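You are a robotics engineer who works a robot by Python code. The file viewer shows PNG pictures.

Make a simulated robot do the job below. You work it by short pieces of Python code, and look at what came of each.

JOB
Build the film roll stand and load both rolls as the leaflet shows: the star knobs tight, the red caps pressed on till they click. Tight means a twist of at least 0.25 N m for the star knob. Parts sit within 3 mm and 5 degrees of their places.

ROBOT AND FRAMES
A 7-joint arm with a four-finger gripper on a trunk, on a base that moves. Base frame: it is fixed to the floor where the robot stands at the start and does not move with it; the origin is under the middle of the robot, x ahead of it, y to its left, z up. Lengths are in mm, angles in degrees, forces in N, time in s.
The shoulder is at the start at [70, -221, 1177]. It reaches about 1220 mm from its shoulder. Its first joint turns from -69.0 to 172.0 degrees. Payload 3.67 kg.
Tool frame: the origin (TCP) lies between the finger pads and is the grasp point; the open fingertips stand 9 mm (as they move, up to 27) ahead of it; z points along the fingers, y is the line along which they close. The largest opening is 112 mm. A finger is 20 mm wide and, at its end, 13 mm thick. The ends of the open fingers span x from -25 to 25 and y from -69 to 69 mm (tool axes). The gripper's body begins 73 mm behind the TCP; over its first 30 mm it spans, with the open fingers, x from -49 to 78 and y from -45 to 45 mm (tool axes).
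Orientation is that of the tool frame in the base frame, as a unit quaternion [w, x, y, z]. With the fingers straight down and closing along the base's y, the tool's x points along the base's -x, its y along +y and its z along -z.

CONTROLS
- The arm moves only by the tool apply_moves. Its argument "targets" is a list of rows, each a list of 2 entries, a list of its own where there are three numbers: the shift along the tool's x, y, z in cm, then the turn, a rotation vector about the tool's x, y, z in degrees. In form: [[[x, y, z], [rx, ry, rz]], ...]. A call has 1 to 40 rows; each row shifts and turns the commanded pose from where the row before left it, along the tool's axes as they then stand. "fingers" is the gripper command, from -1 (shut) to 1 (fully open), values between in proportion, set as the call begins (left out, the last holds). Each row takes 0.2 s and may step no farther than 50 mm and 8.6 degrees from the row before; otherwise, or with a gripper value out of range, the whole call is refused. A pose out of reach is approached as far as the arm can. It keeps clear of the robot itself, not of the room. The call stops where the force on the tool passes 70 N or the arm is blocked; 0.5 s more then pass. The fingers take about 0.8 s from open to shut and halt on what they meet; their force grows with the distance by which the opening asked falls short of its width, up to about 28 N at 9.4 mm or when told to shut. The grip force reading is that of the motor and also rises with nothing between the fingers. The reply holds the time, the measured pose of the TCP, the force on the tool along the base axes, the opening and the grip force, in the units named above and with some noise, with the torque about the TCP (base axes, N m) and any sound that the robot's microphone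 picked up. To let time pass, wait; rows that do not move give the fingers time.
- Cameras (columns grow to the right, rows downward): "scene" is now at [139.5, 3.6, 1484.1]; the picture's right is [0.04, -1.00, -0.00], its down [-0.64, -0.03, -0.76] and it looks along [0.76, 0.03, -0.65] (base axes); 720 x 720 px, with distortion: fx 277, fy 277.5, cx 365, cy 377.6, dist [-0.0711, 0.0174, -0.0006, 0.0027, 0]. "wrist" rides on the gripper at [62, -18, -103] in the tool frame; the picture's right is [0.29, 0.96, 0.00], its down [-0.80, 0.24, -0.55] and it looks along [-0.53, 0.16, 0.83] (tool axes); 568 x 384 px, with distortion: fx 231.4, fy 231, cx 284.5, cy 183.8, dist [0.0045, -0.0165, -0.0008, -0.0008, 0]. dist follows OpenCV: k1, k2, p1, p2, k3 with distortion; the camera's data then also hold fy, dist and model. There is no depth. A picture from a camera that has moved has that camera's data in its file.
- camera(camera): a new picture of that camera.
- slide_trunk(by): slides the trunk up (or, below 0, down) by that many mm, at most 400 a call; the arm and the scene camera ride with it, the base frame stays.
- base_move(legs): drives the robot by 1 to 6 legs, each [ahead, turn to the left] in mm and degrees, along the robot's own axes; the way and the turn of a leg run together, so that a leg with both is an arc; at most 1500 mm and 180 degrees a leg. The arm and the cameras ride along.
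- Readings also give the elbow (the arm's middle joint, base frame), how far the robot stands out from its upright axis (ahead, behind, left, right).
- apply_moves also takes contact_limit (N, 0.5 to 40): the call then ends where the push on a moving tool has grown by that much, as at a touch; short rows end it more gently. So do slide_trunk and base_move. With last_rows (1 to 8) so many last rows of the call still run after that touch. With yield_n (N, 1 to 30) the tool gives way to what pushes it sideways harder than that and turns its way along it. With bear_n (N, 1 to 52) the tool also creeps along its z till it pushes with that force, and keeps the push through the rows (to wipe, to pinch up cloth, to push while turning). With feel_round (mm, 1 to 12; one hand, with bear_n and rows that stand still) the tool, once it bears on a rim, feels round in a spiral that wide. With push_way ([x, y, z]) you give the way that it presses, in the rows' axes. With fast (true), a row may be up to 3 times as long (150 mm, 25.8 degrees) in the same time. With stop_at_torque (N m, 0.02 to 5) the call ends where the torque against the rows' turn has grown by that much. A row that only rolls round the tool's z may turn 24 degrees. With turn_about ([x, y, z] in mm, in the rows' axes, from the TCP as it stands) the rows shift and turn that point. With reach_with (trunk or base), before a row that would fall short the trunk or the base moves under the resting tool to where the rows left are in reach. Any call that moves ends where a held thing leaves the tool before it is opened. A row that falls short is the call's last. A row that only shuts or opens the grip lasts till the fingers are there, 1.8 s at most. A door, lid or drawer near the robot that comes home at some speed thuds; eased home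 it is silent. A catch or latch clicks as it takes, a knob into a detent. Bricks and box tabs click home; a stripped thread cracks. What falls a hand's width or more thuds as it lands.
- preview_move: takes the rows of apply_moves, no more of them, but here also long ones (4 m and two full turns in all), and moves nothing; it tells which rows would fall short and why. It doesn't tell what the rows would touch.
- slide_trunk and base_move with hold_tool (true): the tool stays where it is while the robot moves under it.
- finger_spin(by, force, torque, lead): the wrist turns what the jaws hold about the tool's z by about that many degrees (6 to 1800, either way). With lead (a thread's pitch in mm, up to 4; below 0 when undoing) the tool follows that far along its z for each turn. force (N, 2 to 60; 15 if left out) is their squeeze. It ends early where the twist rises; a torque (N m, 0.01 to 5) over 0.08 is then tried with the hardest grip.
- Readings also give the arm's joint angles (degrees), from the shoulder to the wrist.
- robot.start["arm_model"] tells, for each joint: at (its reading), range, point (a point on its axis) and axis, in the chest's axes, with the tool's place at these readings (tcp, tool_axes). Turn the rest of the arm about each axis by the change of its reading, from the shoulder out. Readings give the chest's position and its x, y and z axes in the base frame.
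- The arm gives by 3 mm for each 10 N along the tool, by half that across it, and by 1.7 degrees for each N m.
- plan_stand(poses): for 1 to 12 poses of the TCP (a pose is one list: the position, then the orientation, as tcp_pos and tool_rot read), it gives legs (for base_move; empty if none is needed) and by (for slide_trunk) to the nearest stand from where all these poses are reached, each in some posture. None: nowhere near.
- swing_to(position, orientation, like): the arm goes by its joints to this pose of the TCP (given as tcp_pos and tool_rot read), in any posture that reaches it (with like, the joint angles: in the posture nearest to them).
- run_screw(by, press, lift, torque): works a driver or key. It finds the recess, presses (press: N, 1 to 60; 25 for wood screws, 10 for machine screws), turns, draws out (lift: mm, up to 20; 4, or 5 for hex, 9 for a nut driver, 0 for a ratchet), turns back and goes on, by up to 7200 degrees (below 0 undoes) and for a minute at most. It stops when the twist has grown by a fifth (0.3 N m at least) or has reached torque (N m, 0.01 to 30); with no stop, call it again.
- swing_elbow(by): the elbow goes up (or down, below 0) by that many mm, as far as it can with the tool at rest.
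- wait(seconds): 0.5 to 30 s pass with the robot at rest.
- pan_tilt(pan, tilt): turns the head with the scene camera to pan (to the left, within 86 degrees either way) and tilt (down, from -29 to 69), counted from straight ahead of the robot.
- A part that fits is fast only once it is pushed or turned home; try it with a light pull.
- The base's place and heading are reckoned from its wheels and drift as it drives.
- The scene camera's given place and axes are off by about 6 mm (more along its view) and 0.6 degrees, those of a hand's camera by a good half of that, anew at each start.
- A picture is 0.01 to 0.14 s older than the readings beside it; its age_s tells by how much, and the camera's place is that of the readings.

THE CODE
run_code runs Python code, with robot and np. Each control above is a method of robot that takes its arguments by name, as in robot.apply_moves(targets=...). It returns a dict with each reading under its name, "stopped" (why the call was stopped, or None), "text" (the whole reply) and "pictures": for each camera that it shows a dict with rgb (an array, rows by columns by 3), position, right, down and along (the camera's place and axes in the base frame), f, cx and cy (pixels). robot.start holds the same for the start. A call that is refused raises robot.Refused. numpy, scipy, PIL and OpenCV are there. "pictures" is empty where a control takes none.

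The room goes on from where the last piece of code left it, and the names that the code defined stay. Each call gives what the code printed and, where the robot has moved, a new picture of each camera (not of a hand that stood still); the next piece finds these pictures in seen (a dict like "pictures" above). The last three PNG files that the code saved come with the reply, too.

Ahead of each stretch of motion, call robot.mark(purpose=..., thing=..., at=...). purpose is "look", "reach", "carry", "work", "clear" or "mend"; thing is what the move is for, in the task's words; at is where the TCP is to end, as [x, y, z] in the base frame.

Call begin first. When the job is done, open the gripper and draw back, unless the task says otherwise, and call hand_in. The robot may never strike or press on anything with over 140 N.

Request:
begin()

```text
The code runs in /workdir/runs/start0.
time: 0.0
tcp_pos: [604.1, 41.1, 1152.5]
tool_rot: [0.0, 0.0, 1.0, 0.001]
ft_force: [0.7, -0.5, -0.4]
ft_torque: [0.0, 0.0, 0.03]
opening: 112.1
grip_force: 0.1
joint angles: [160.1, -3.3, 29.0, 111.0, -8.8, -50.3, 34.1]
elbow: [277.0, -174.7, 1652.4]
trunk travel left (down, up): [-625.0, 215.0]
robot x, y, heading: [3.0, -1.1, 0.1]
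stands out: [674.0, 280.0, 300.0, 300.0]
chest position: [0.1, -1.2, 1177.3]
chest axes: [[1.0, 0.0, -0.0001], [0.0, 1.0, 0.0002], [0.0001, -0.0002, 1.0]]
head pan, tilt: [2.5, 40.2]
at 0 s; pictures: scene, wrist
```

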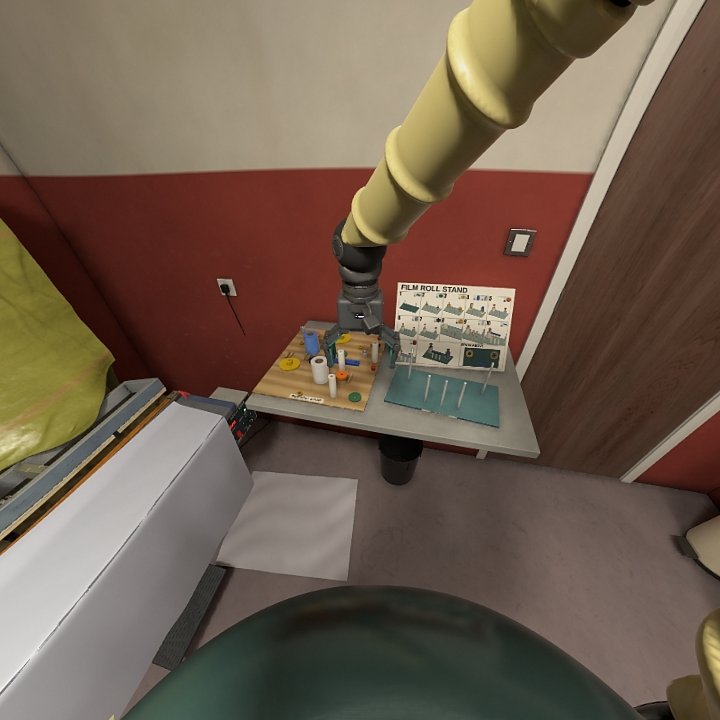

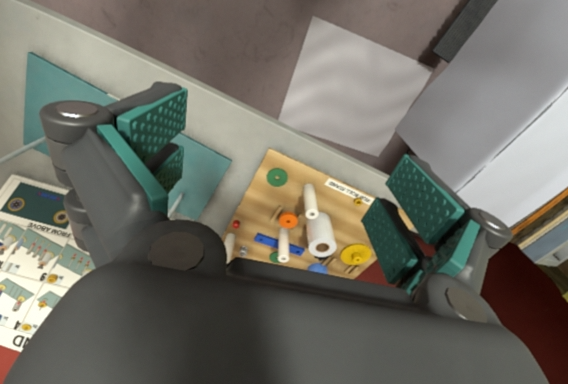

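```python
import numpy as np, cv2
from PIL import Image
print(robot.start.keys())
print(robot.start['arm_model'])
P=robot.start['pictures']
for k,v in P.items(): print(k,{a:b for a,b in v.items() if a!='rgb'})
def crop(p,x0,y0,x1,y1,s,name):
    im=Image.fromarray(p['rgb'] if isinstance(p,dict) else p).crop((x0,y0,x1,y1)).resize((int((x1-x0)*s),int((y1-y0)*s)),Image.LANCZOS); im.save(name)
crop(P['scene'],385,275,525,380,8,'a.png')
crop(P['scene'],245,310,405,420,7,'b.png')
crop(P['wrist'],210,140,400,290,6,'c.png')
```

```text
dict_keys(['stopped', 'text', 'time', 'tcp_pos', 'tool_rot', 'ft_force', 'ft_torque', 'opening', 'grip_force', 'joint angles', 'elbow', 'trunk travel left (down, up)', 'robot x, y, heading', 'stands out', 'chest position', 'chest axes', 'head pan, tilt', 'pictures', 'arm_model'])
{'at': [160.13, -3.3, 29.04, 111.03, -8.81, -50.29, 34.14], 'range': [[-66.0, 170.0], [-23.0, 147.0], [-147.0, 147.0], [2.0, 144.0], [-164.0, 164.0], [-115.0, 115.0], [-172.0, 172.0]], 'point': [[69.8, -136.0, 0.1], [69.8, -221.3, 0.1], [122.7, -212.3, 146.6], [275.9, -173.6, 476.6], [396.0, -99.0, 406.3], [603.9, 41.9, 197.8], [603.9, 41.9, 142.8]], 'axis': [[0.0, -1.0, 0.0002], [0.9405, -0.0001, -0.3397], [0.3392, 0.0576, 0.939], [-0.4737, 0.8728, 0.1175], [0.6369, 0.4316, -0.6388], [0.5612, -0.8277, 0.0003], [0.0002, -0.0002, -1.0]], 'slides': [False, False, False, False, False, False, False], 'tcp': [603.9, 41.9, -23.7], 'tool_axes': [[-1.0, 0.0, -0.0002], [0.0, 1.0, -0.0002], [0.0002, -0.0002, -1.0]]}
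scene {'position': array([ 139.5,    3.6, 1484.1]), 'right': array([ 4.320e-02, -9.991e-01, -2.000e-04]), 'down': array([-0.6446, -0.0277, -0.764 ]), 'along': array([ 0.7633,  0.0331, -0.6452]), 'f': 277.0, 'cx': 365.0, 'cy': 377.6, 'fy': 277.5, 'dist': array([-0.0711,  0.0174, -0.0006,  0.0027,  0.    ]), 'model': 'radial', 'age_s': 0.095}
wrist {'position': array([ 543. ,   24.2, 1256.3]), 'right': array([-2.857e-01,  9.583e-01, -1.000e-04]), 'down': array([0.7978, 0.2379, 0.554 ]), 'along': array([ 0.531 ,  0.1581, -0.8325]), 'f': 231.4, 'cx': 284.5, 'cy': 183.8, 'fy': 231.0, 'dist': array([ 0.0045, -0.0165, -0.0008, -0.0008,  0.    ]), 'model': 'radial', 'age_s': 0.083}
at 0 s; pictures: a.png, b.png, c.png
```

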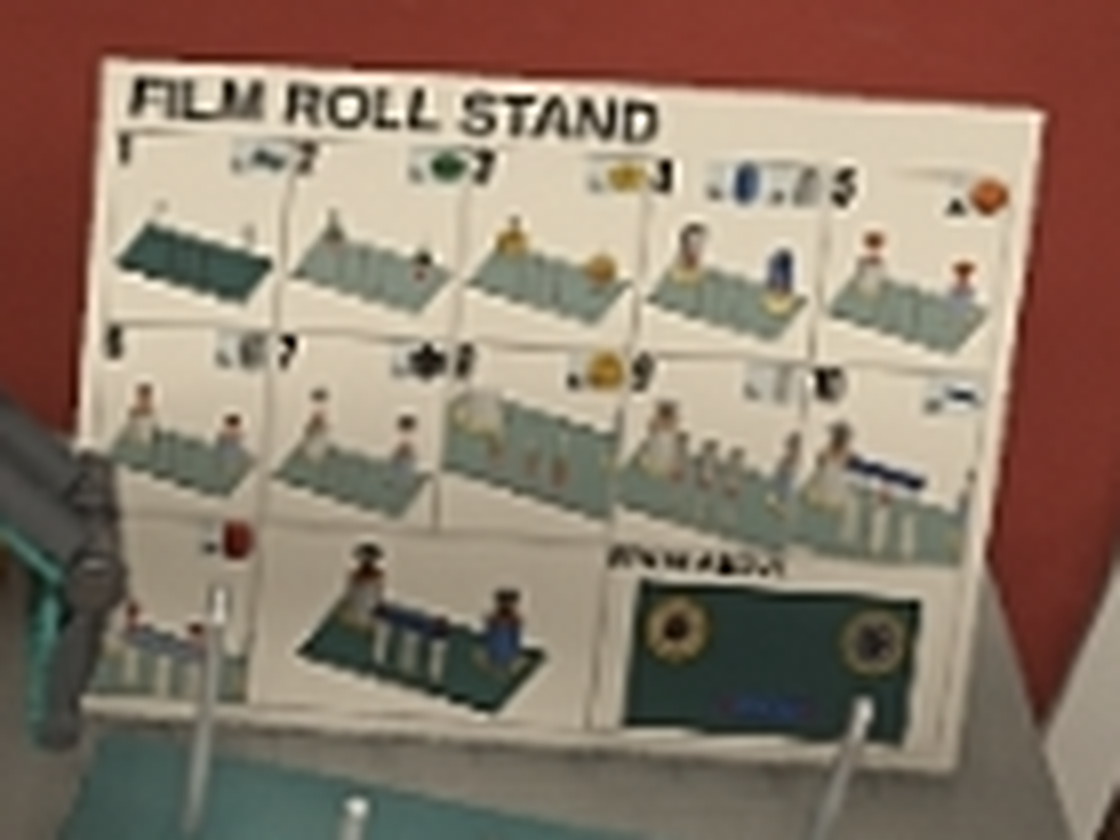

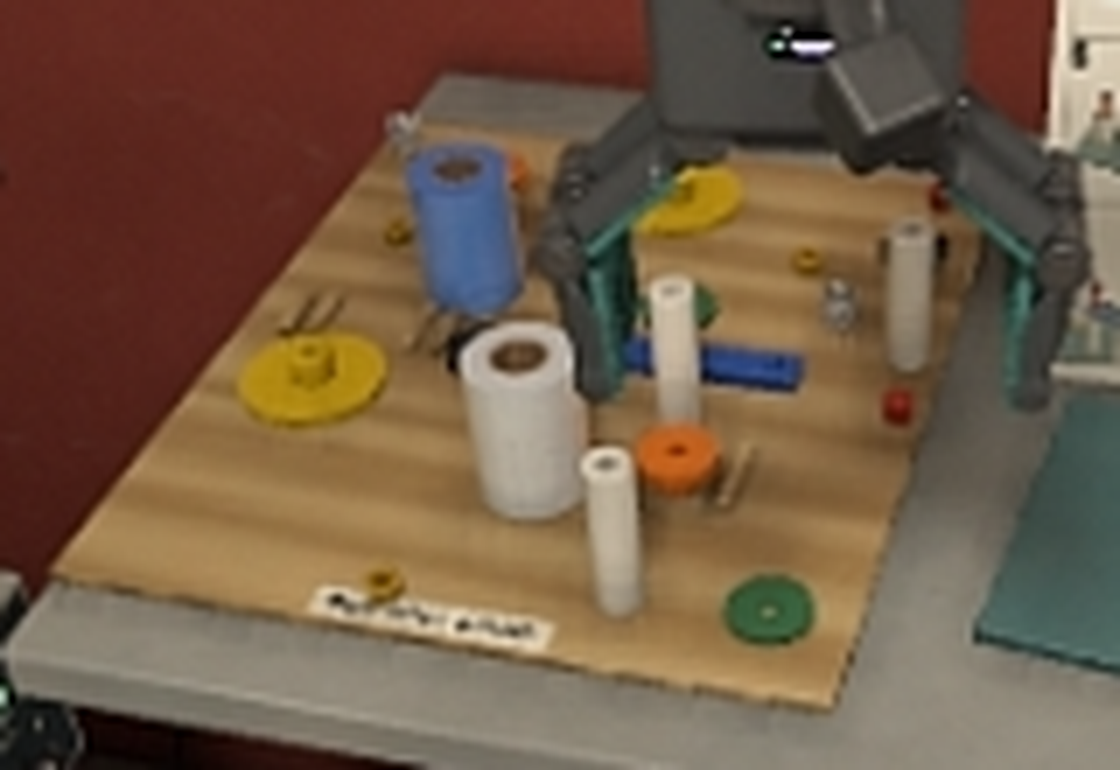

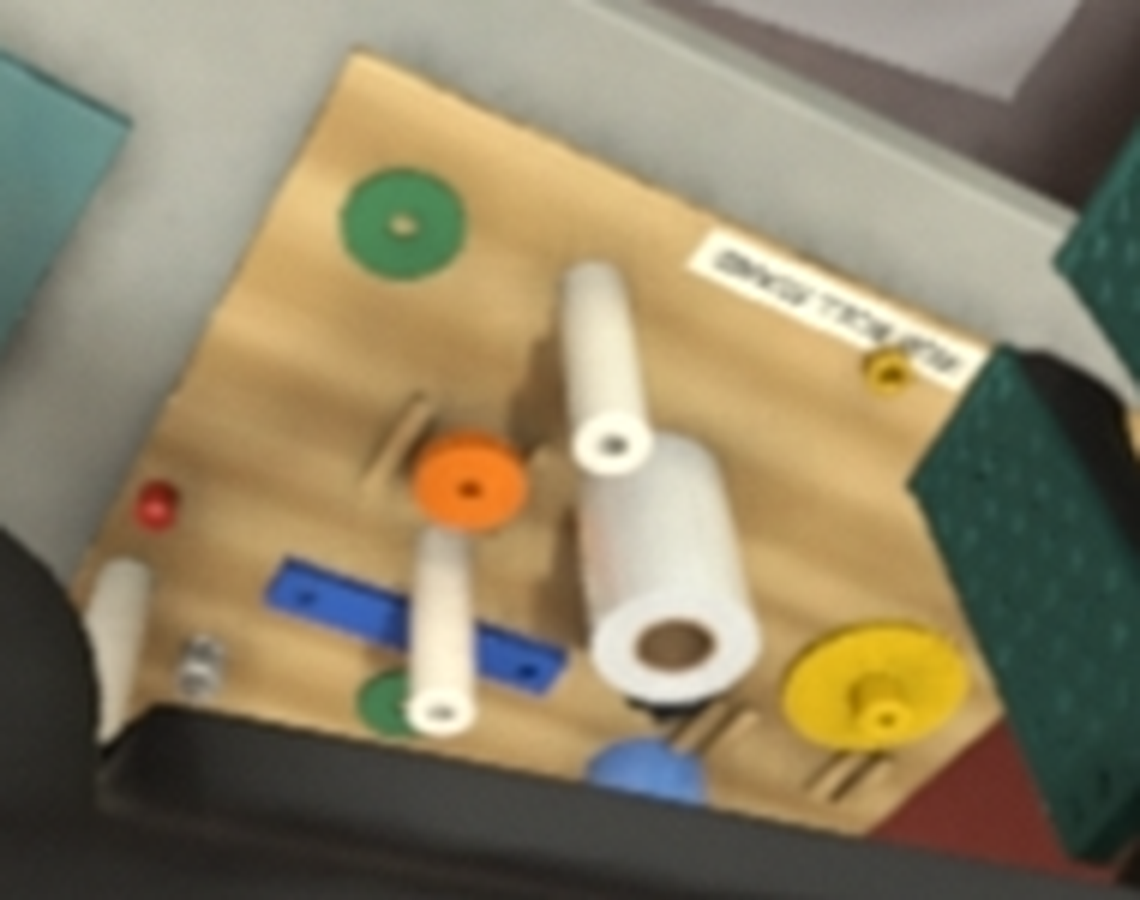

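```python
from scipy.spatial.transform import Rotation as R
def Kof(p): return np.array([[p['f'],0,p['cx']],[0,p.get('fy',p['f']),p['cy']],[0,0,1.]])
def Rc(p): return np.stack([p['right'],p['down'],p['along']],1)
def ray(p,u,v):
    x=cv2.undistortPointsIter(np.array([[[u,v]]],float),Kof(p),np.array(p['dist'],float),None,None,(3,50,1e-9))[0,0]
    d=Rc(p)@np.array([x[0],x[1],1.]); return np.array(p['position'],float),d/np.linalg.norm(d)
def proj(p,X):
    X=np.atleast_2d(np.array(X,float)); Xc=(X-p['position'])@Rc(p)
    return cv2.projectPoints(Xc,np.zeros(3),np.zeros(3),Kof(p),np.array(p['dist'],float))[0][:,0]
def onz(p,u,v,z):
    o,d=ray(p,u,v); return o+d*(z-o[2])/d[2]
def tri(obs):
    A=np.zeros((3,3));b=np.zeros(3);rs=[]
    for p,u,v in obs:
        o,d=ray(p,u,v);M=np.eye(3)-np.outer(d,d);A+=M;b+=M@o;rs.append((o,M))
    X=np.linalg.solve(A,b); return X,[round(float(np.linalg.norm(M@(X-o))),1) for o,M in rs]
np.set_printoptions(precision=1,suppress=True,linewidth=160)
S0,W0=P['scene'],P['wrist']
sb=lambda x,y:(245+x/7-.5,310+y/7-.5)
wc=lambda x,y:(210+x/6-.5,140+y/6-.5)
for n,a,b in [('green',(769,609),(403,224)),('matcorner',(835,708),(357,48)),('orange',(678,450),(470,488)),('roller1 top',(607,463),(612,444)),('roller2 top',(672,290),(441,711)),('white top',(518,355),(675,645)),('yellow hub',(312,350),(885,718)),('ycollar',(382,580),(888,372)),('red',(898,402),(156,506)),('platecorner',(976,636),(131,124))]:
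    print(n,*tri([(S0,*sb(*a)),(W0,*wc(*b))]))
```

```text
green [781.   72.4 862.7] [6.7, 6.7]
matcorner [729.   41.  852.5] [8.0, 8.0]
orange [854.9 119.4 897.4] [6.3, 6.3]
roller1 top [777.6 137.9 953.4] [5.9, 5.9]
roller2 top [874.  117.5 977.3] [4.6, 4.6]
white top [844.9 185.4 959.5] [4.1, 4.1]
yellow hub [914.5 308.  907.1] [3.5, 3.5]
ycollar [779.3 247.7 878.3] [5.2, 5.2]
red [928.5  16.  867.9] [6.4, 6.4]
platecorner [784.  -23.1 842.7] [7.3, 7.3]
at 0 s; pictures: none, as the robot has not moved
```

```python
for n,u,v,z in [('table FL',246,405,850),('table FR',539,454,850),('table BL',307,320,850),('mat FL',252,392,852),('mat FR',364,411,852),('mat BL',304,328,852),('plate FL',384,401,855),('plate FR',499,426,855),('plate BR',498,387,855),('plate BL',397,367,855),('leaf BL',395,363,850),('leaf BR',504,372,850),
  ('bin bottom',398,482,0),('whitebox corner low',253,485,0),('whitebox top',224,416,700),('sheet',358,479,0),('sheet',348,579,0),('sheet',217,566,0),('leg',481,459,0),('door',622,481,0),('post1',406,380,855),('post2',425,402,855),('post3',442,405,855),('post4',459,408,855),('post5',483,392,855)]:
    print(n,onz(S0,u,v,z))
crop(S0,150,330,570,640,3,'a.png')
crop(S0,375,335,515,440,8,'b.png')
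crop(W0,0,40,240,360,4,'c.png')
```

```text
table FL [736.5 413.9 850. ]
table FR [ 587.1 -451.7  850. ]
table BL [1300.5  329.9  850. ]
mat FL [795.6 414.5 852. ]
mat FR [727.2  32.2 852. ]
mat BL [1222.2  327.   852. ]
plate FL [770.5 -29.9 855. ]
plate FR [ 679.5 -368.7  855. ]
plate BR [ 853.3 -421.1  855. ]
plate BL [949.2 -79.4 855. ]
leaf BL [979.9 -73.6 850. ]
leaf BR [ 943.3 -474.   850. ]
bin bottom [ 969.4 -150.7    0. ]
whitebox corner low [905.6 687.6   0. ]
whitebox top [815.4 576.2 700. ]
sheet [978.5  81.6   0. ]
sheet [473.6  97.8   0. ]
sheet [484.8 723.4   0. ]
leg [1141.3 -675.6    0. ]
door [ 1004.3 -1491.      0. ]
post1 [ 876.9 -107.5  855. ]
post2 [ 771.4 -160.8  855. ]
post3 [ 760.1 -213.2  855. ]
post4 [ 749.  -264.6  855. ]
post5 [ 826.  -361.6  855. ]
at 0 s; pictures: a.png, b.png, c.png
```

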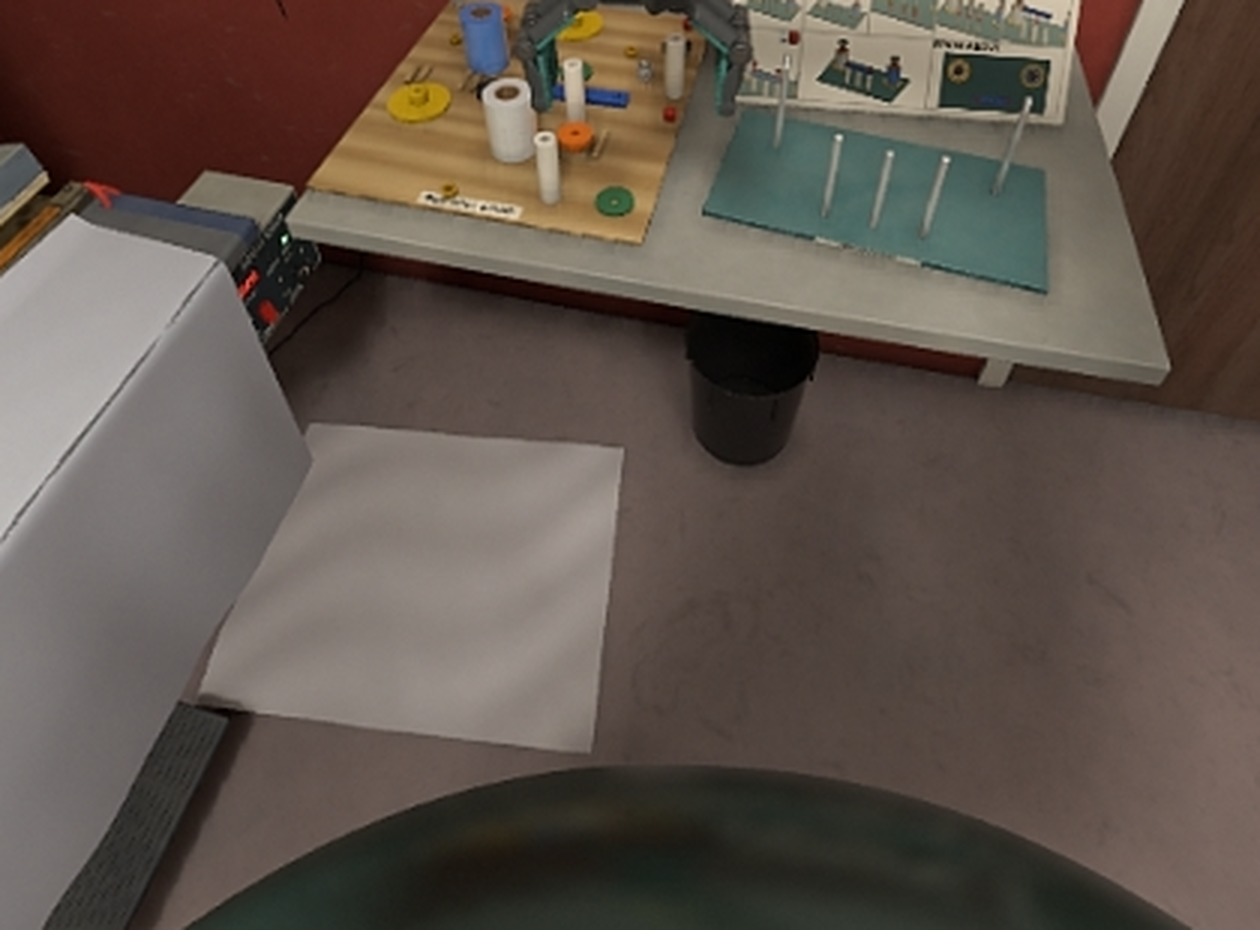

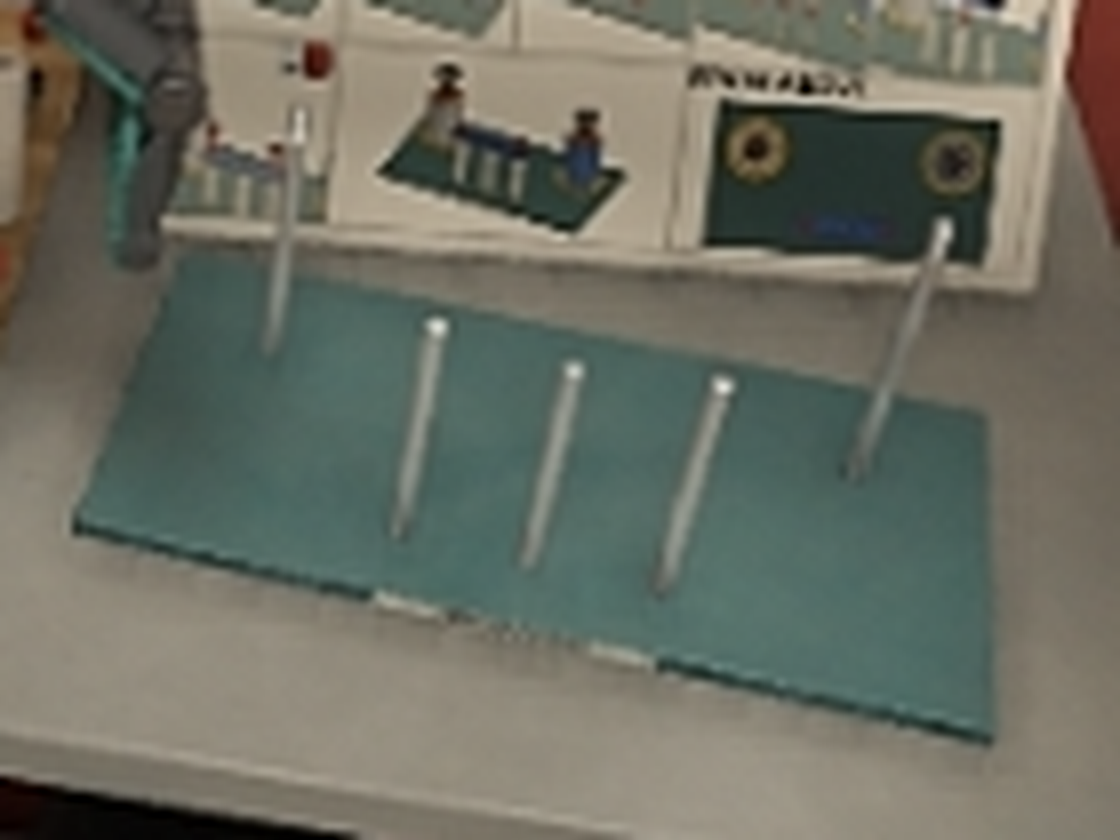

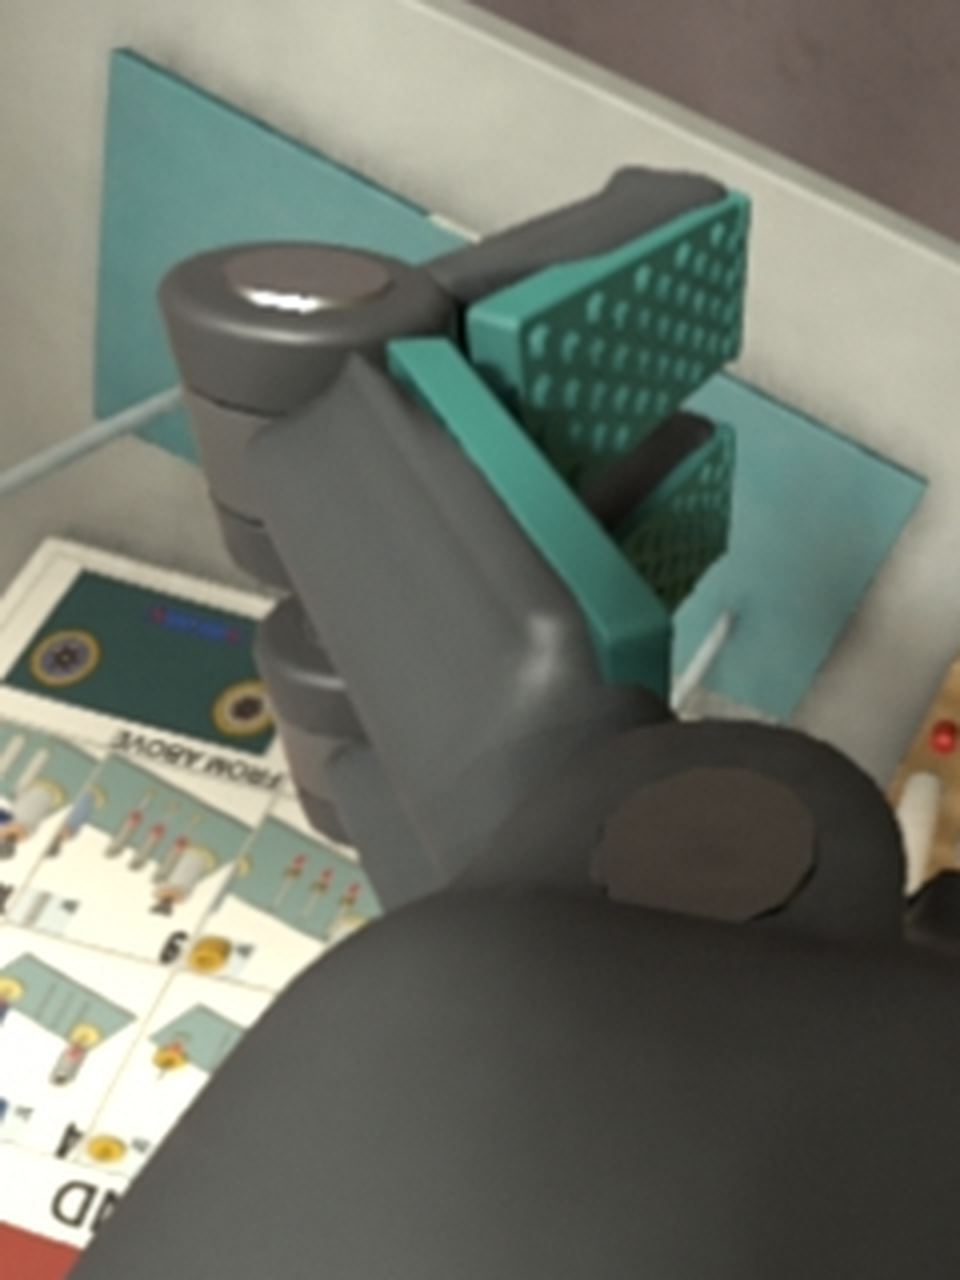

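```python
import time
for n,x,y,z in [('spring1',403,140,870),('blue',475,295,855),('orange2',515,175,885),('collarL',398,232,860),('yellowA',313,380,857),('rails',312,315,860),('knob1',475,355,875),('yellowB',690,200,857),('green2',680,305,857),('collarM',807,260,860),('spring2',840,310,865),('roller3',908,360,855),('knob2',912,248,875),('red2',940,195,862),('red1',898,405,862),('bar R',802,372,860),('green1',769,609,857)]:
    print(n,onz(S0,*sb(x,y),z))
def qdown(yaw):
    # fingers down; yaw 0 = tool x along base -x
    r=R.from_euler('z',yaw,degrees=True)*R.from_quat([0,1,0,0]); x,y,z,w=r.as_quat(); return [w,x,y,z]
poses=[[1170,330,870]+qdown(0),[1170,330,1020]+qdown(0),[1130,-10,870]+qdown(0),[780,250,860]+qdown(0),[770,-160,900]+qdown(80),[826,-361,1100]+qdown(0),[876,-107,1100]+qdown(0),[749,-264,900]+qdown(80)]
print(robot.plan_stand(poses=poses))
```

```text
spring1 [1178.3  323.6  870. ]
blue [1034.3  252.1  855. ]
orange2 [1115.  240.  885.]
collarL [1089.8  308.3  860. ]
yellowA [949.3 323.9 857. ]
rails [1004.4  338.1  860. ]
knob1 [951.  233.7 875. ]
yellowB [1135.9  139.7  857. ]
green2 [1026.2  133.8  857. ]
collarM [1069.6   65.   860. ]
spring2 [1013.8   43.4  865. ]
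roller3 [982.9   5.2 855. ]
knob2 [1061.9    4.8  875. ]
red2 [1139.7  -11.1  862. ]
red1 [934.3   9.7 862. ]
bar R [963.1  61.5 860. ]
green1 [785.   66.2 857. ]
{'stopped': None, 'text': 'legs: [[0.0, 36.9], [375.0, 0.0], [0.0, -21.9]]\nby: 0.0', 'legs': [[0.0, 36.9], [375.0, 0.0], [0.0, -21.9]], 'by': 0.0, 'pictures': {}}
at 0 s; pictures: scene, wrist
```

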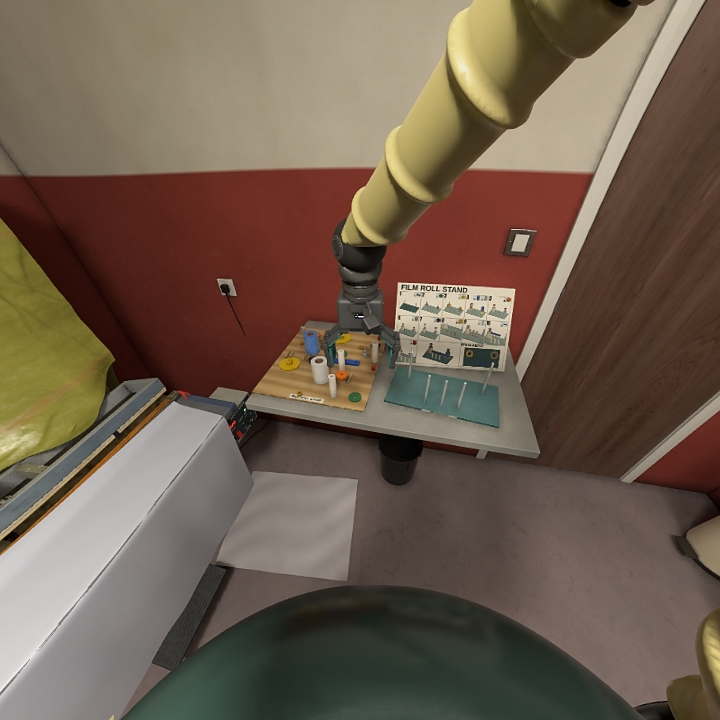

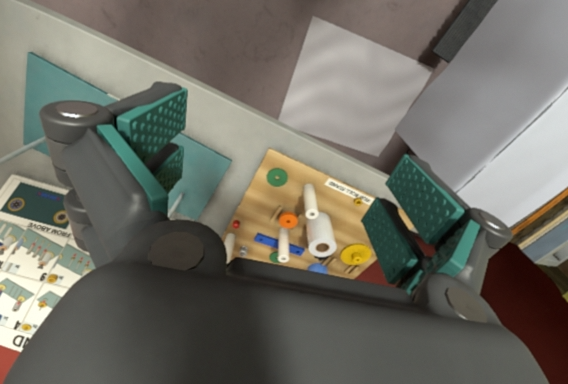

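```python
from scipy.optimize import least_squares
AM=robot.start['arm_model']
def fk(q):
    T=np.eye(4);pts=[]
    for i in range(7):
        a=np.array(AM['axis'][i]);a=a/np.linalg.norm(a);p=np.array(AM['point'][i])
        pts.append(T[:3,:3]@p+T[:3,3])
        Ri=R.from_rotvec(a*np.radians(q[i]-AM['at'][i])).as_matrix();Ti=np.eye(4);Ti[:3,:3]=Ri;Ti[:3,3]=p-Ri@p;T=T@Ti
    return T[:3,:3]@np.array(AM['tcp'])+T[:3,3],T[:3,:3]@np.array(AM['tool_axes']).T,pts
rng_=np.array(AM['range'])
def Rdown(yaw,pitch=0,roll=0):
    # yaw about base z; pitch>0 leans the fingers away from the camera side (toward tool -x)
    return (R.from_euler('z',yaw,degrees=True)*R.from_quat([0,1,0,0])*R.from_euler('y',-pitch,degrees=True)*R.from_euler('x',roll,degrees=True)).as_matrix()
def ik(p,Rm,stand,q0=None,cz=1177):
    Rb=R.from_euler('z',stand[2],degrees=True).as_matrix()
    pl=Rb.T@(np.array(p)-[stand[0],stand[1],cz]);Rl=Rb.T@Rm
    q0=np.array(AM['at'] if q0 is None else q0,float)
    mid=rng_.mean(1);hw=(rng_[:,1]-rng_[:,0])/2
    def f(q):
        a,b,_=fk(q);return np.r_[a-pl,200*R.from_matrix(Rl.T@b).as_rotvec(),0.01*(q-q0),1.0*((q-mid)/hw)**3]
    s=least_squares(f,np.clip(q0,rng_[:,0]+1,rng_[:,1]-1),bounds=(rng_[:,0],rng_[:,1]))
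    return s.x,np.linalg.norm(s.fun[:6])
for L,th in [(230,28),(260,22)]:
    t=np.radians(th);st=(L*np.sin(t)/t,L*(1-np.cos(t))/t,th);print(st)
    for p,y in [([1178,324,865],0),([1178,324,1080],0),([1140,-11,865],0),([785,66,860],0),([779,248,860],0),([770,-160,940],-12),([749,-264,940],78),([749,-264,940],-102),([826,-361,1050],-12),([877,-107,1120],-12),([749,-264,1100],-12)]:
        q,e=ik(p,Rdown(y),st);print(p,y,q,round(e,1))
```

```text
(np.float64(220.95392872427837), np.float64(55.09000176917879), 28)
[1178, 324, 865] 0 [111.5   7.5  15.4  59.2 -21.  -55.   39.2] 0.0
[1178, 324, 1080] 0 [124.4   8.   16.9  58.1 -19.7 -69.2  38.5] 0.0
[1140, -11, 865] 0 [128.7  26.   -2.6  89.  -22.5 -38.6  23.5] 0.0
[785, 66, 860] 0 [140.9   3.8  -3.  135.9 -12.7  -5.   36. ] 0.0
[779, 248, 860] 0 [137.9  -5.6  12.9 123.6 -17.9 -14.9  58.7] 0.0
[770, -160, 940] -12 [159.4  17.  -32.2 143.1 -13.6 -10.8  17.5] 0.0
[749, -264, 940] 78 [169.6  26.4 -47.  142.2 -41.3 -14.7 -61.3] 0.0
[749, -264, 940] -102 [157.5  16.3 -49.5 142.2  32.6 -13.1  47. ] 0.0
[826, -361, 1050] -12 [165.1  14.5 -57.9 126.6   9.3 -33.7 -26.7] 0.0
[877, -107, 1120] -12 [169.    5.3 -27.6 126.4   0.7 -41.4  11.4] 0.0
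[749, -264, 1100] -12 [170.   -0.6 -54.9 139.   14.4 -36.6 -26.1] 0.0
(np.float64(253.65808922414968), np.float64(49.30613779867318), 22)
[1178, 324, 865] 0 [111.    1.7  20.9  59.7 -24.6 -55.4  42.8] 0.0
[1178, 324, 1080] 0 [123.9   2.7  23.2  58.6 -22.  -69.3  41.4] 0.0
[1140, -11, 865] 0 [127.6  20.    2.5  91.  -23.4 -37.6  26.3] 0.0
[785, 66, 860] 0 [140.9  -2.3   4.3 136.3 -12.3  -4.6  39.1] 0.0
[779, 248, 860] 0 [138.2 -10.1  20.5 123.  -23.8 -15.9  66.9] 0.0
[770, -160, 940] -12 [158.5  16.2 -22.5 144.  -27.1 -12.7  33.8] 6.8
[749, -264, 940] 78 [167.9  26.3 -37.9 144.  -49.2 -16.4 -51.4] 4.9
[749, -264, 940] -102 [157.3  14.2 -41.2 144.   24.1 -11.9  57.4] 5.0
[826, -361, 1050] -12 [166.3  12.6 -50.  129.7   4.9 -32.1 -21.2] 0.0
[877, -107, 1120] -12 [154.   72.8  40.5 128.2 -69.7 -90.7  81.9] 0.0
[749, -264, 1100] -12 [170.   -5.  -48.  141.6  18.1 -36.7 -28. ] 0.0
at 0 s; pictures: none, as the robot has not moved
```

```python
def st(r): print({k:(np.round(r[k],3).tolist() if isinstance(r[k],(list,np.ndarray)) else r[k]) for k in ['stopped','tcp_pos','tool_rot','ft_force','ft_torque','opening','grip_force','joint angles'] if k in r})
robot.mark(purpose='reach',thing='parts of the film roll stand',at=[671,427,1152])
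r=robot.base_move(legs=[[30,30],[165,0]]);print(r['text'])
r=robot.pan_tilt(pan=-45,tilt=45);print(r['text'])
```

```text
time: 3.2
tcp_pos: [675.0, 436.2, 1152.3]
tool_rot: [-0.001, -0.263, 0.965, 0.0]
ft_force: [-0.5, 0.0, -0.5]
ft_torque: [-0.04, 0.01, 0.01]
opening: 112.1
grip_force: 0.1
joint angles: [160.1, -3.3, 29.0, 111.0, -8.8, -50.3, 34.1]
elbow: [497.9, 82.1, 1653.9]
trunk travel left (down, up): [-625.0, 215.0]
robot x, y, heading: [172.4, 92.3, 30.6]
stands out: [675.0, 280.0, 300.0, 300.0]
chest position: [174.7, 93.5, 1177.6]
chest axes: [[0.8614, 0.5079, -0.001], [-0.5079, 0.8614, 0.0002], [0.001, 0.0003, 1.0]]
head pan, tilt: [2.5, 40.2]
time: 4.8
tcp_pos: [673.5, 435.1, 1153.0]
tool_rot: [0.0, -0.263, 0.965, 0.0]
ft_force: [-0.1, -0.1, 0.3]
ft_torque: [-0.02, -0.01, 0.01]
opening: 112.1
grip_force: 0.0
joint angles: [160.1, -3.3, 29.0, 111.0, -8.8, -50.3, 34.1]
elbow: [498.9, 85.0, 1652.2]
trunk travel left (down, up): [-625.0, 215.0]
robot x, y, heading: [174.2, 94.1, 30.2]
stands out: [674.0, 280.0, 300.0, 300.0]
chest position: [173.7, 94.1, 1176.7]
chest axes: [[0.8616, 0.5075, -0.0001], [-0.5075, 0.8616, 0.0002], [0.0002, -0.0001, 1.0]]
head pan, tilt: [-45.0, 45.0]
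at 5 s; pictures: scene, wrist
```

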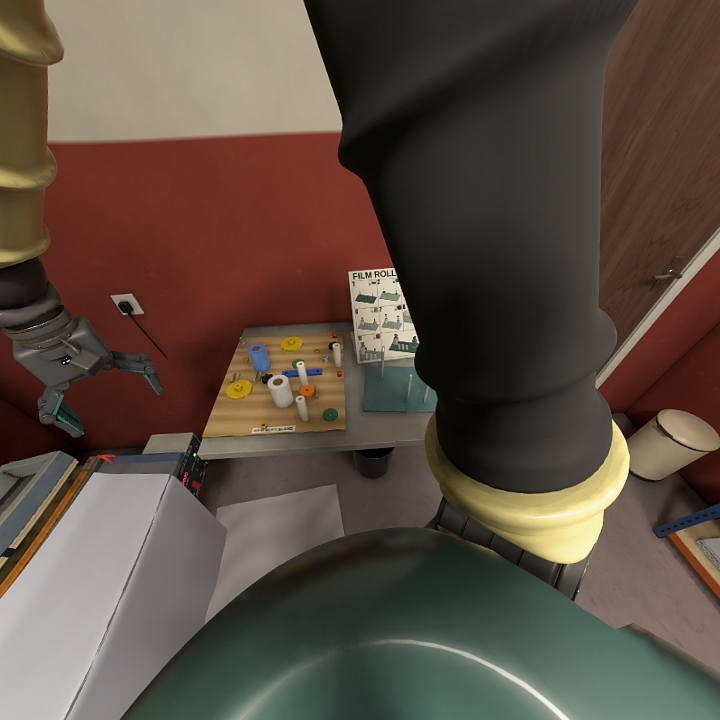

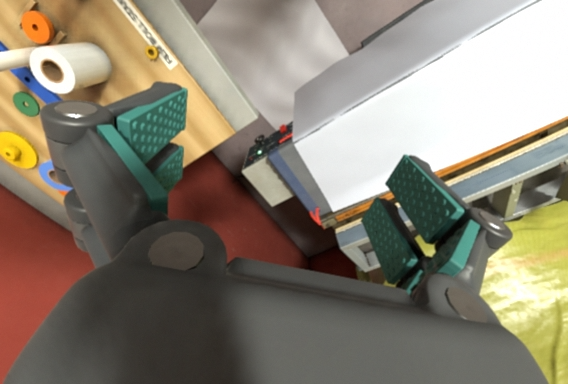

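```python
r=robot.camera(camera='wrist');print(r.keys());print(r['text'])
def snap(cam='wrist',n=6):
    ims=[];ps=[];Rs=[];tp=[];tq=[]
    for i in range(n):
        r=robot.camera(camera=cam);p=r['pictures'][cam];ims.append(p['rgb'].astype(np.float32));ps.append(p['position']);Rs.append(Rc(p))
        if 'tcp_pos' in r: tp.append(r['tcp_pos']);tq.append(r['tool_rot'])
    p=dict(p);p['rgb']=np.clip(np.mean(ims,0)+.5,0,255).astype(np.uint8);p['position']=np.mean(ps,0)
    M=R.from_matrix(np.array(Rs)).mean().as_matrix();p['right'],p['down'],p['along']=M.T
    p['pos_sd']=np.std(ps,0)
    if tp:
        p['tcp']=np.mean(tp,0);p['R']=R.from_quat(np.array(tq)[:,[1,2,3,0]]).mean().as_matrix();p['tcp_sd']=np.std(tp,0)
    return p
t=time.time();S1=snap('scene',8);W1=snap('wrist',8);print(time.time()-t)
print({k:v for k,v in W1.items() if k!='rgb'})
crop(S1,195,315,365,445,7,'a.png')
crop(W1,0,0,200,200,5,'b.png')
```

```text
dict_keys(['stopped', 'text', 'taken', 'pictures'])
taken
11.420564651489258
{'position': array([ 628.8,  388.2, 1255.8]), 'right': array([-0.7,  0.7,  0. ]), 'down': array([0.6, 0.6, 0.6]), 'along': array([ 0.4,  0.4, -0.8]), 'f': 231.4, 'cx': 284.5, 'cy': 183.8, 'fy': 231.0, 'dist': array([ 0., -0., -0., -0.,  0.]), 'model': 'radial', 'age_s': 0.105, 'pos_sd': array([0., 0., 0.])}
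at 5 s; pictures: a.png, b.png
```

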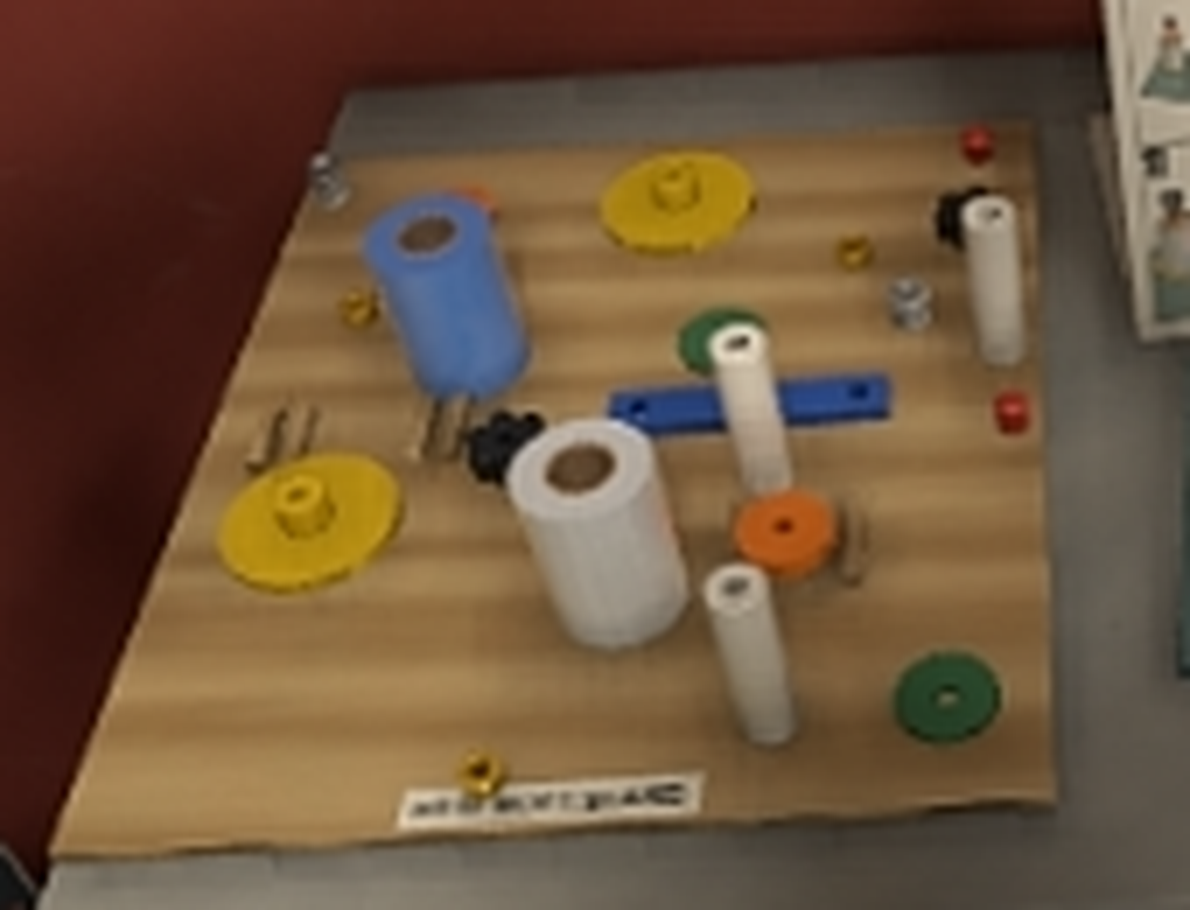

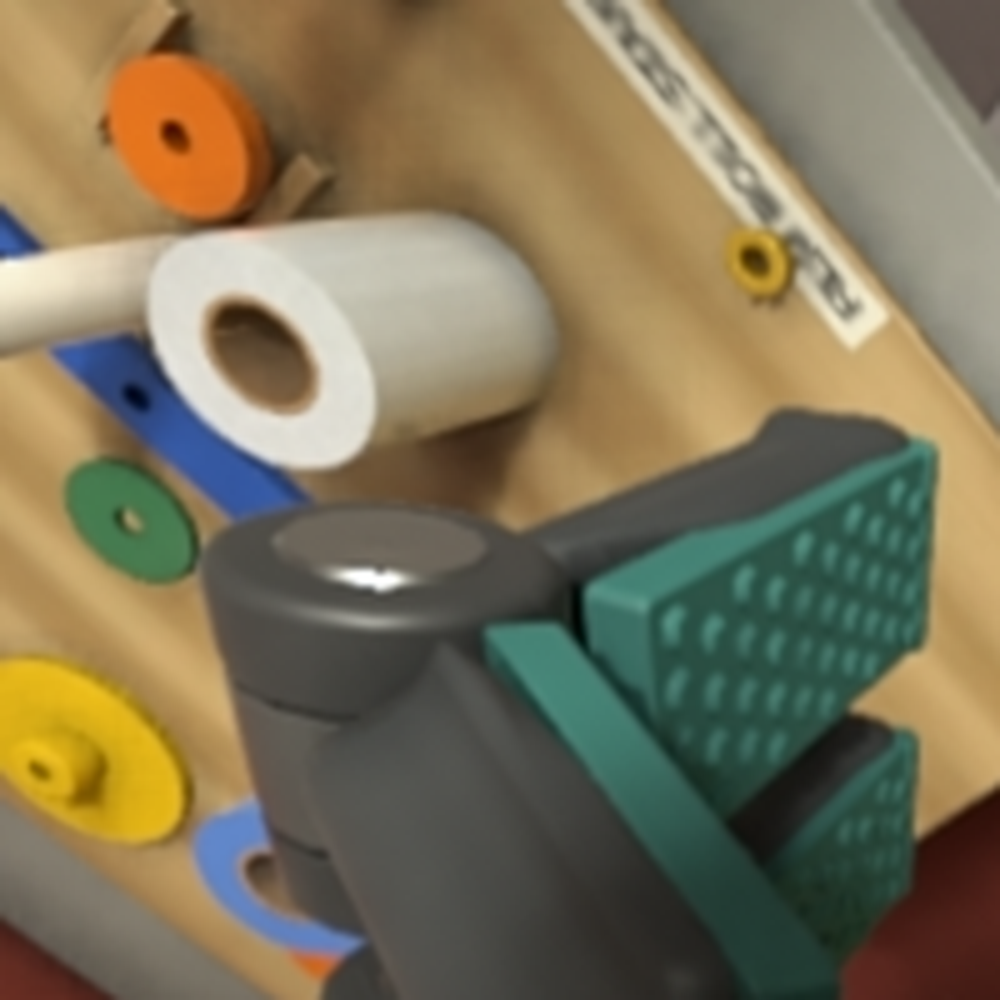

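```python
print('TL',tri([(S0,397.5,282),(S1,348.8,271.8)]))
print('BL',onz(S1,358,363,850),onz(S0,395,363,850))
sa=lambda x,y:(195+x/7-.5,315+y/7-.5)
for n,a,b in [('green',(769,609),(947,697)),('matcorner',(835,708),(1054,803)),('matFL',(50,575),(50,858)),('white top',(518,355),(580,468)),('blue top',(458,168),(428,235)),('red2',(940,195),(977,143)),('spring1',(403,122),(323,165))]:
    print(n,*tri([(S0,*sb(*a)),(S1,*sa(*b))]))
def Rq(q): return R.from_quat([q[1],q[2],q[3],q[0]]).as_matrix()
class G: pass
g=G();g.p=np.array([673.7,435.3,1152.6]);g.R=Rdown(30.5);g.log=[]
def rows_from(poses,p0,R0):
    rows=[]
    for p,Rm in poses:
        rows.append([((R0.T@(p-p0))/10).tolist(),np.degrees(R.from_matrix(R0.T@Rm).as_rotvec()).tolist()]);p0,R0=p,Rm
    return rows
from scipy.spatial.transform import Slerp
def plan(wps,step=42,astep=7.5,blend=40,ease=True):
    # rounded path through waypoints (pos,R); returns row poses
    pts=[g.p]+[np.array(w[0],float) for w in wps];Rs=[g.R]
    for w in wps: Rs.append(Rs[-1] if len(w)<2 or w[1] is None else w[1])
    n=len(pts);dense=[];par=[]
    L=[np.linalg.norm(pts[i+1]-pts[i]) for i in range(n-1)]
    cut=[0]+[min(blend,L[i-1]*.5,L[i]*.5) for i in range(1,n-1)]+[0]
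    for i in range(n-1):
        a=cut[i]/L[i] if L[i]>1e-6 else 0;b=1-(cut[i+1]/L[i] if L[i]>1e-6 else 0)
        for t in np.linspace(a,b,60): dense.append(pts[i]+(pts[i+1]-pts[i])*t);par.append(i+t)
        if i<n-2 and cut[i+1]>0:
            c=cut[i+1]/L[i+1];A=pts[i]+(pts[i+1]-pts[i])*b;C=pts[i+1]+(pts[i+2]-pts[i+1])*c
            for t in np.linspace(0,1,30): dense.append((1-t)**2*A+2*t*(1-t)*pts[i+1]+t*t*C);par.append(i+b+t*(1-b+c))
    dense=np.array(dense);par=np.clip(par,0,n-1);sl=Slerp(np.arange(n),R.from_matrix(np.array(Rs)));rr=sl(par)
    ds=np.maximum(np.linalg.norm(np.diff(dense,axis=0),axis=1)/step,np.degrees((rr[:-1].inv()*rr[1:]).magnitude())/astep)+1e-9
    s=np.r_[0,np.cumsum(ds)];tot=s[-1]
    if ease and tot>1.5:
        N=int(np.ceil(tot+1.0));w=np.ones(N);w[0]=.55;w[-1]=.45
    else: N=max(1,int(np.ceil(tot)));w=np.ones(N)
    ss=np.cumsum(w)/w.sum()*tot
    return [(np.array([np.interp(x,s,dense[:,k]) for k in range(3)]),sl(np.clip(np.interp(x,s,par),0,n-1)).as_matrix()) for x in ss]
def after(r,show=True):
    g.r=r;g.mp=np.array(r['tcp_pos']);g.mR=Rq(r['tool_rot'])
    e=g.mp-g.p;er=np.degrees(R.from_matrix(g.mR@g.R.T).as_rotvec());g.log.append((g.p.copy(),e,er))
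    if show:
        extra=[l for l in r['text'].split('\n') if l.split(':')[0] not in ('time','tcp_pos','tool_rot','ft_force','ft_torque','opening','grip_force','joint angles','elbow','trunk travel left (down, up)','robot x, y, heading','stands out','chest position','chest axes','head pan, tilt')]
        print('t',r['time'],'tcp',g.mp,'err',e,'rerr',er,'F',np.array(r['ft_force']),'T',r['ft_torque'],'open',r['opening'],'grip',r['grip_force'],'q',np.array(r['joint angles']),'cz',r['chest position'][2],'| stopped:',r['stopped'],extra)
def go(wps,fingers=None,step=42,astep=7.5,blend=40,ease=True,still=0,show=True,**kw):
    poses=plan(wps,step,astep,blend,ease);poses+= [poses[-1]]*still
    while poses:
        part,poses=poses[:40],poses[40:]
        a=dict(kw)
        if fingers is not None:a['fingers']=float(fingers)
        r=robot.apply_moves(targets=rows_from(part,g.p,g.R),**a)
        g.p,g.R=part[-1];after(r,show)
        if r['stopped']: g.p,g.R=g.mp.copy(),g.mR.copy();break
    return r
def prev(wps,**kw):
    print(robot.preview_move(targets=rows_from(plan(wps,**kw)[:40],g.p,g.R))['text'])
def campose(p,Rm):
    c=dict(W0);c.pop('rgb');c['position']=np.array(p)+Rm@CAMT;M=Rm@CAMR;c['right'],c['down'],c['along']=M.T;return c
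R0_=Rq(robot.start['tool_rot']);CAMR=R0_.T@Rc(W0);CAMT=R0_.T@(W0['position']-np.array(robot.start['tcp_pos']))
np.set_printoptions(precision=4);print(CAMT,CAMR)
R1_=Rq([0.0,-0.263,0.965,0.0]);print(R1_.T@(W1['position']-[673.5,435.1,1153.0]),R1_.T@Rc(W1));np.set_printoptions(precision=1)
```

```text
TL (array([1157.9,  -72.1, 1091.3]), [3.0, 3.0])
BL [978.4 -54.7 850. ] [979.9 -73.6 850. ]
green [797.7  70.3 841.9] [3.3, 3.3]
matcorner [740.5  37.  835.8] [4.0, 4.0]
matFL [798.  421.3 849.9] [3.8, 3.8]
white top [887.5 198.2 920.7] [4.0, 4.0]
blue top [1062.1  263.1  918.6] [4.4, 4.4]
red2 [1188.1   -9.6  829.1] [3.2, 3.2]
spring1 [1247.3  346.6  840.5] [3.9, 3.9]
[  61.1     -16.6924 -103.8336] [[ 0.2857 -0.7978 -0.531 ]
 [ 0.9583  0.239   0.1564]
 [ 0.002  -0.5535  0.8328]]
[  62.3153  -17.7342 -102.8   ] [[ 0.2877 -0.797  -0.5311]
 [ 0.9577  0.2392  0.1599]
 [-0.0004 -0.5546  0.8321]]
at 5 s; pictures: none, as the robot has not moved
```

```python
robot.mark(purpose='look',thing='parts tray and leaflet',at=[830,215,1090])
prev([([830,215,1090],Rdown(-12))])
r=go([([830,215,1090],Rdown(-12))])
print(r['pictures'].keys())
W2=snap('wrist',4)
for p in [r['pictures'].get('wrist'),W2]:
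    if p: print(np.round(g.mR.T@(p['position']-g.mp),2).tolist(),np.round(g.R.T@(p['position']-g.p),2).tolist(),np.round(p['along'],4).tolist())
crop(W2,120,0,440,280,4,'a.png')
```

```text
every row is in reach
t 6.9 tcp [ 829.2  215.6 1088.5] err [-0.8  0.6 -1.5] rerr [-0.2  0.  -0. ] F [ 0.8  0.7 -0.7] T [0.02, -0.06, 0.0] open 112.1 grip 0.0 q [159.5   2.8   1.3 118.7  -4.9 -41.   46.4] cz 1176.4 | stopped: None ["joints allow a turn about the tool's z of: [80.0, -270.0]"]
dict_keys([])
[62.45, -18.04, -103.06] [63.42, -17.16, -101.6] [0.5501, 0.0423, -0.834]
at 7 s; pictures: scene, wrist, a.png
```

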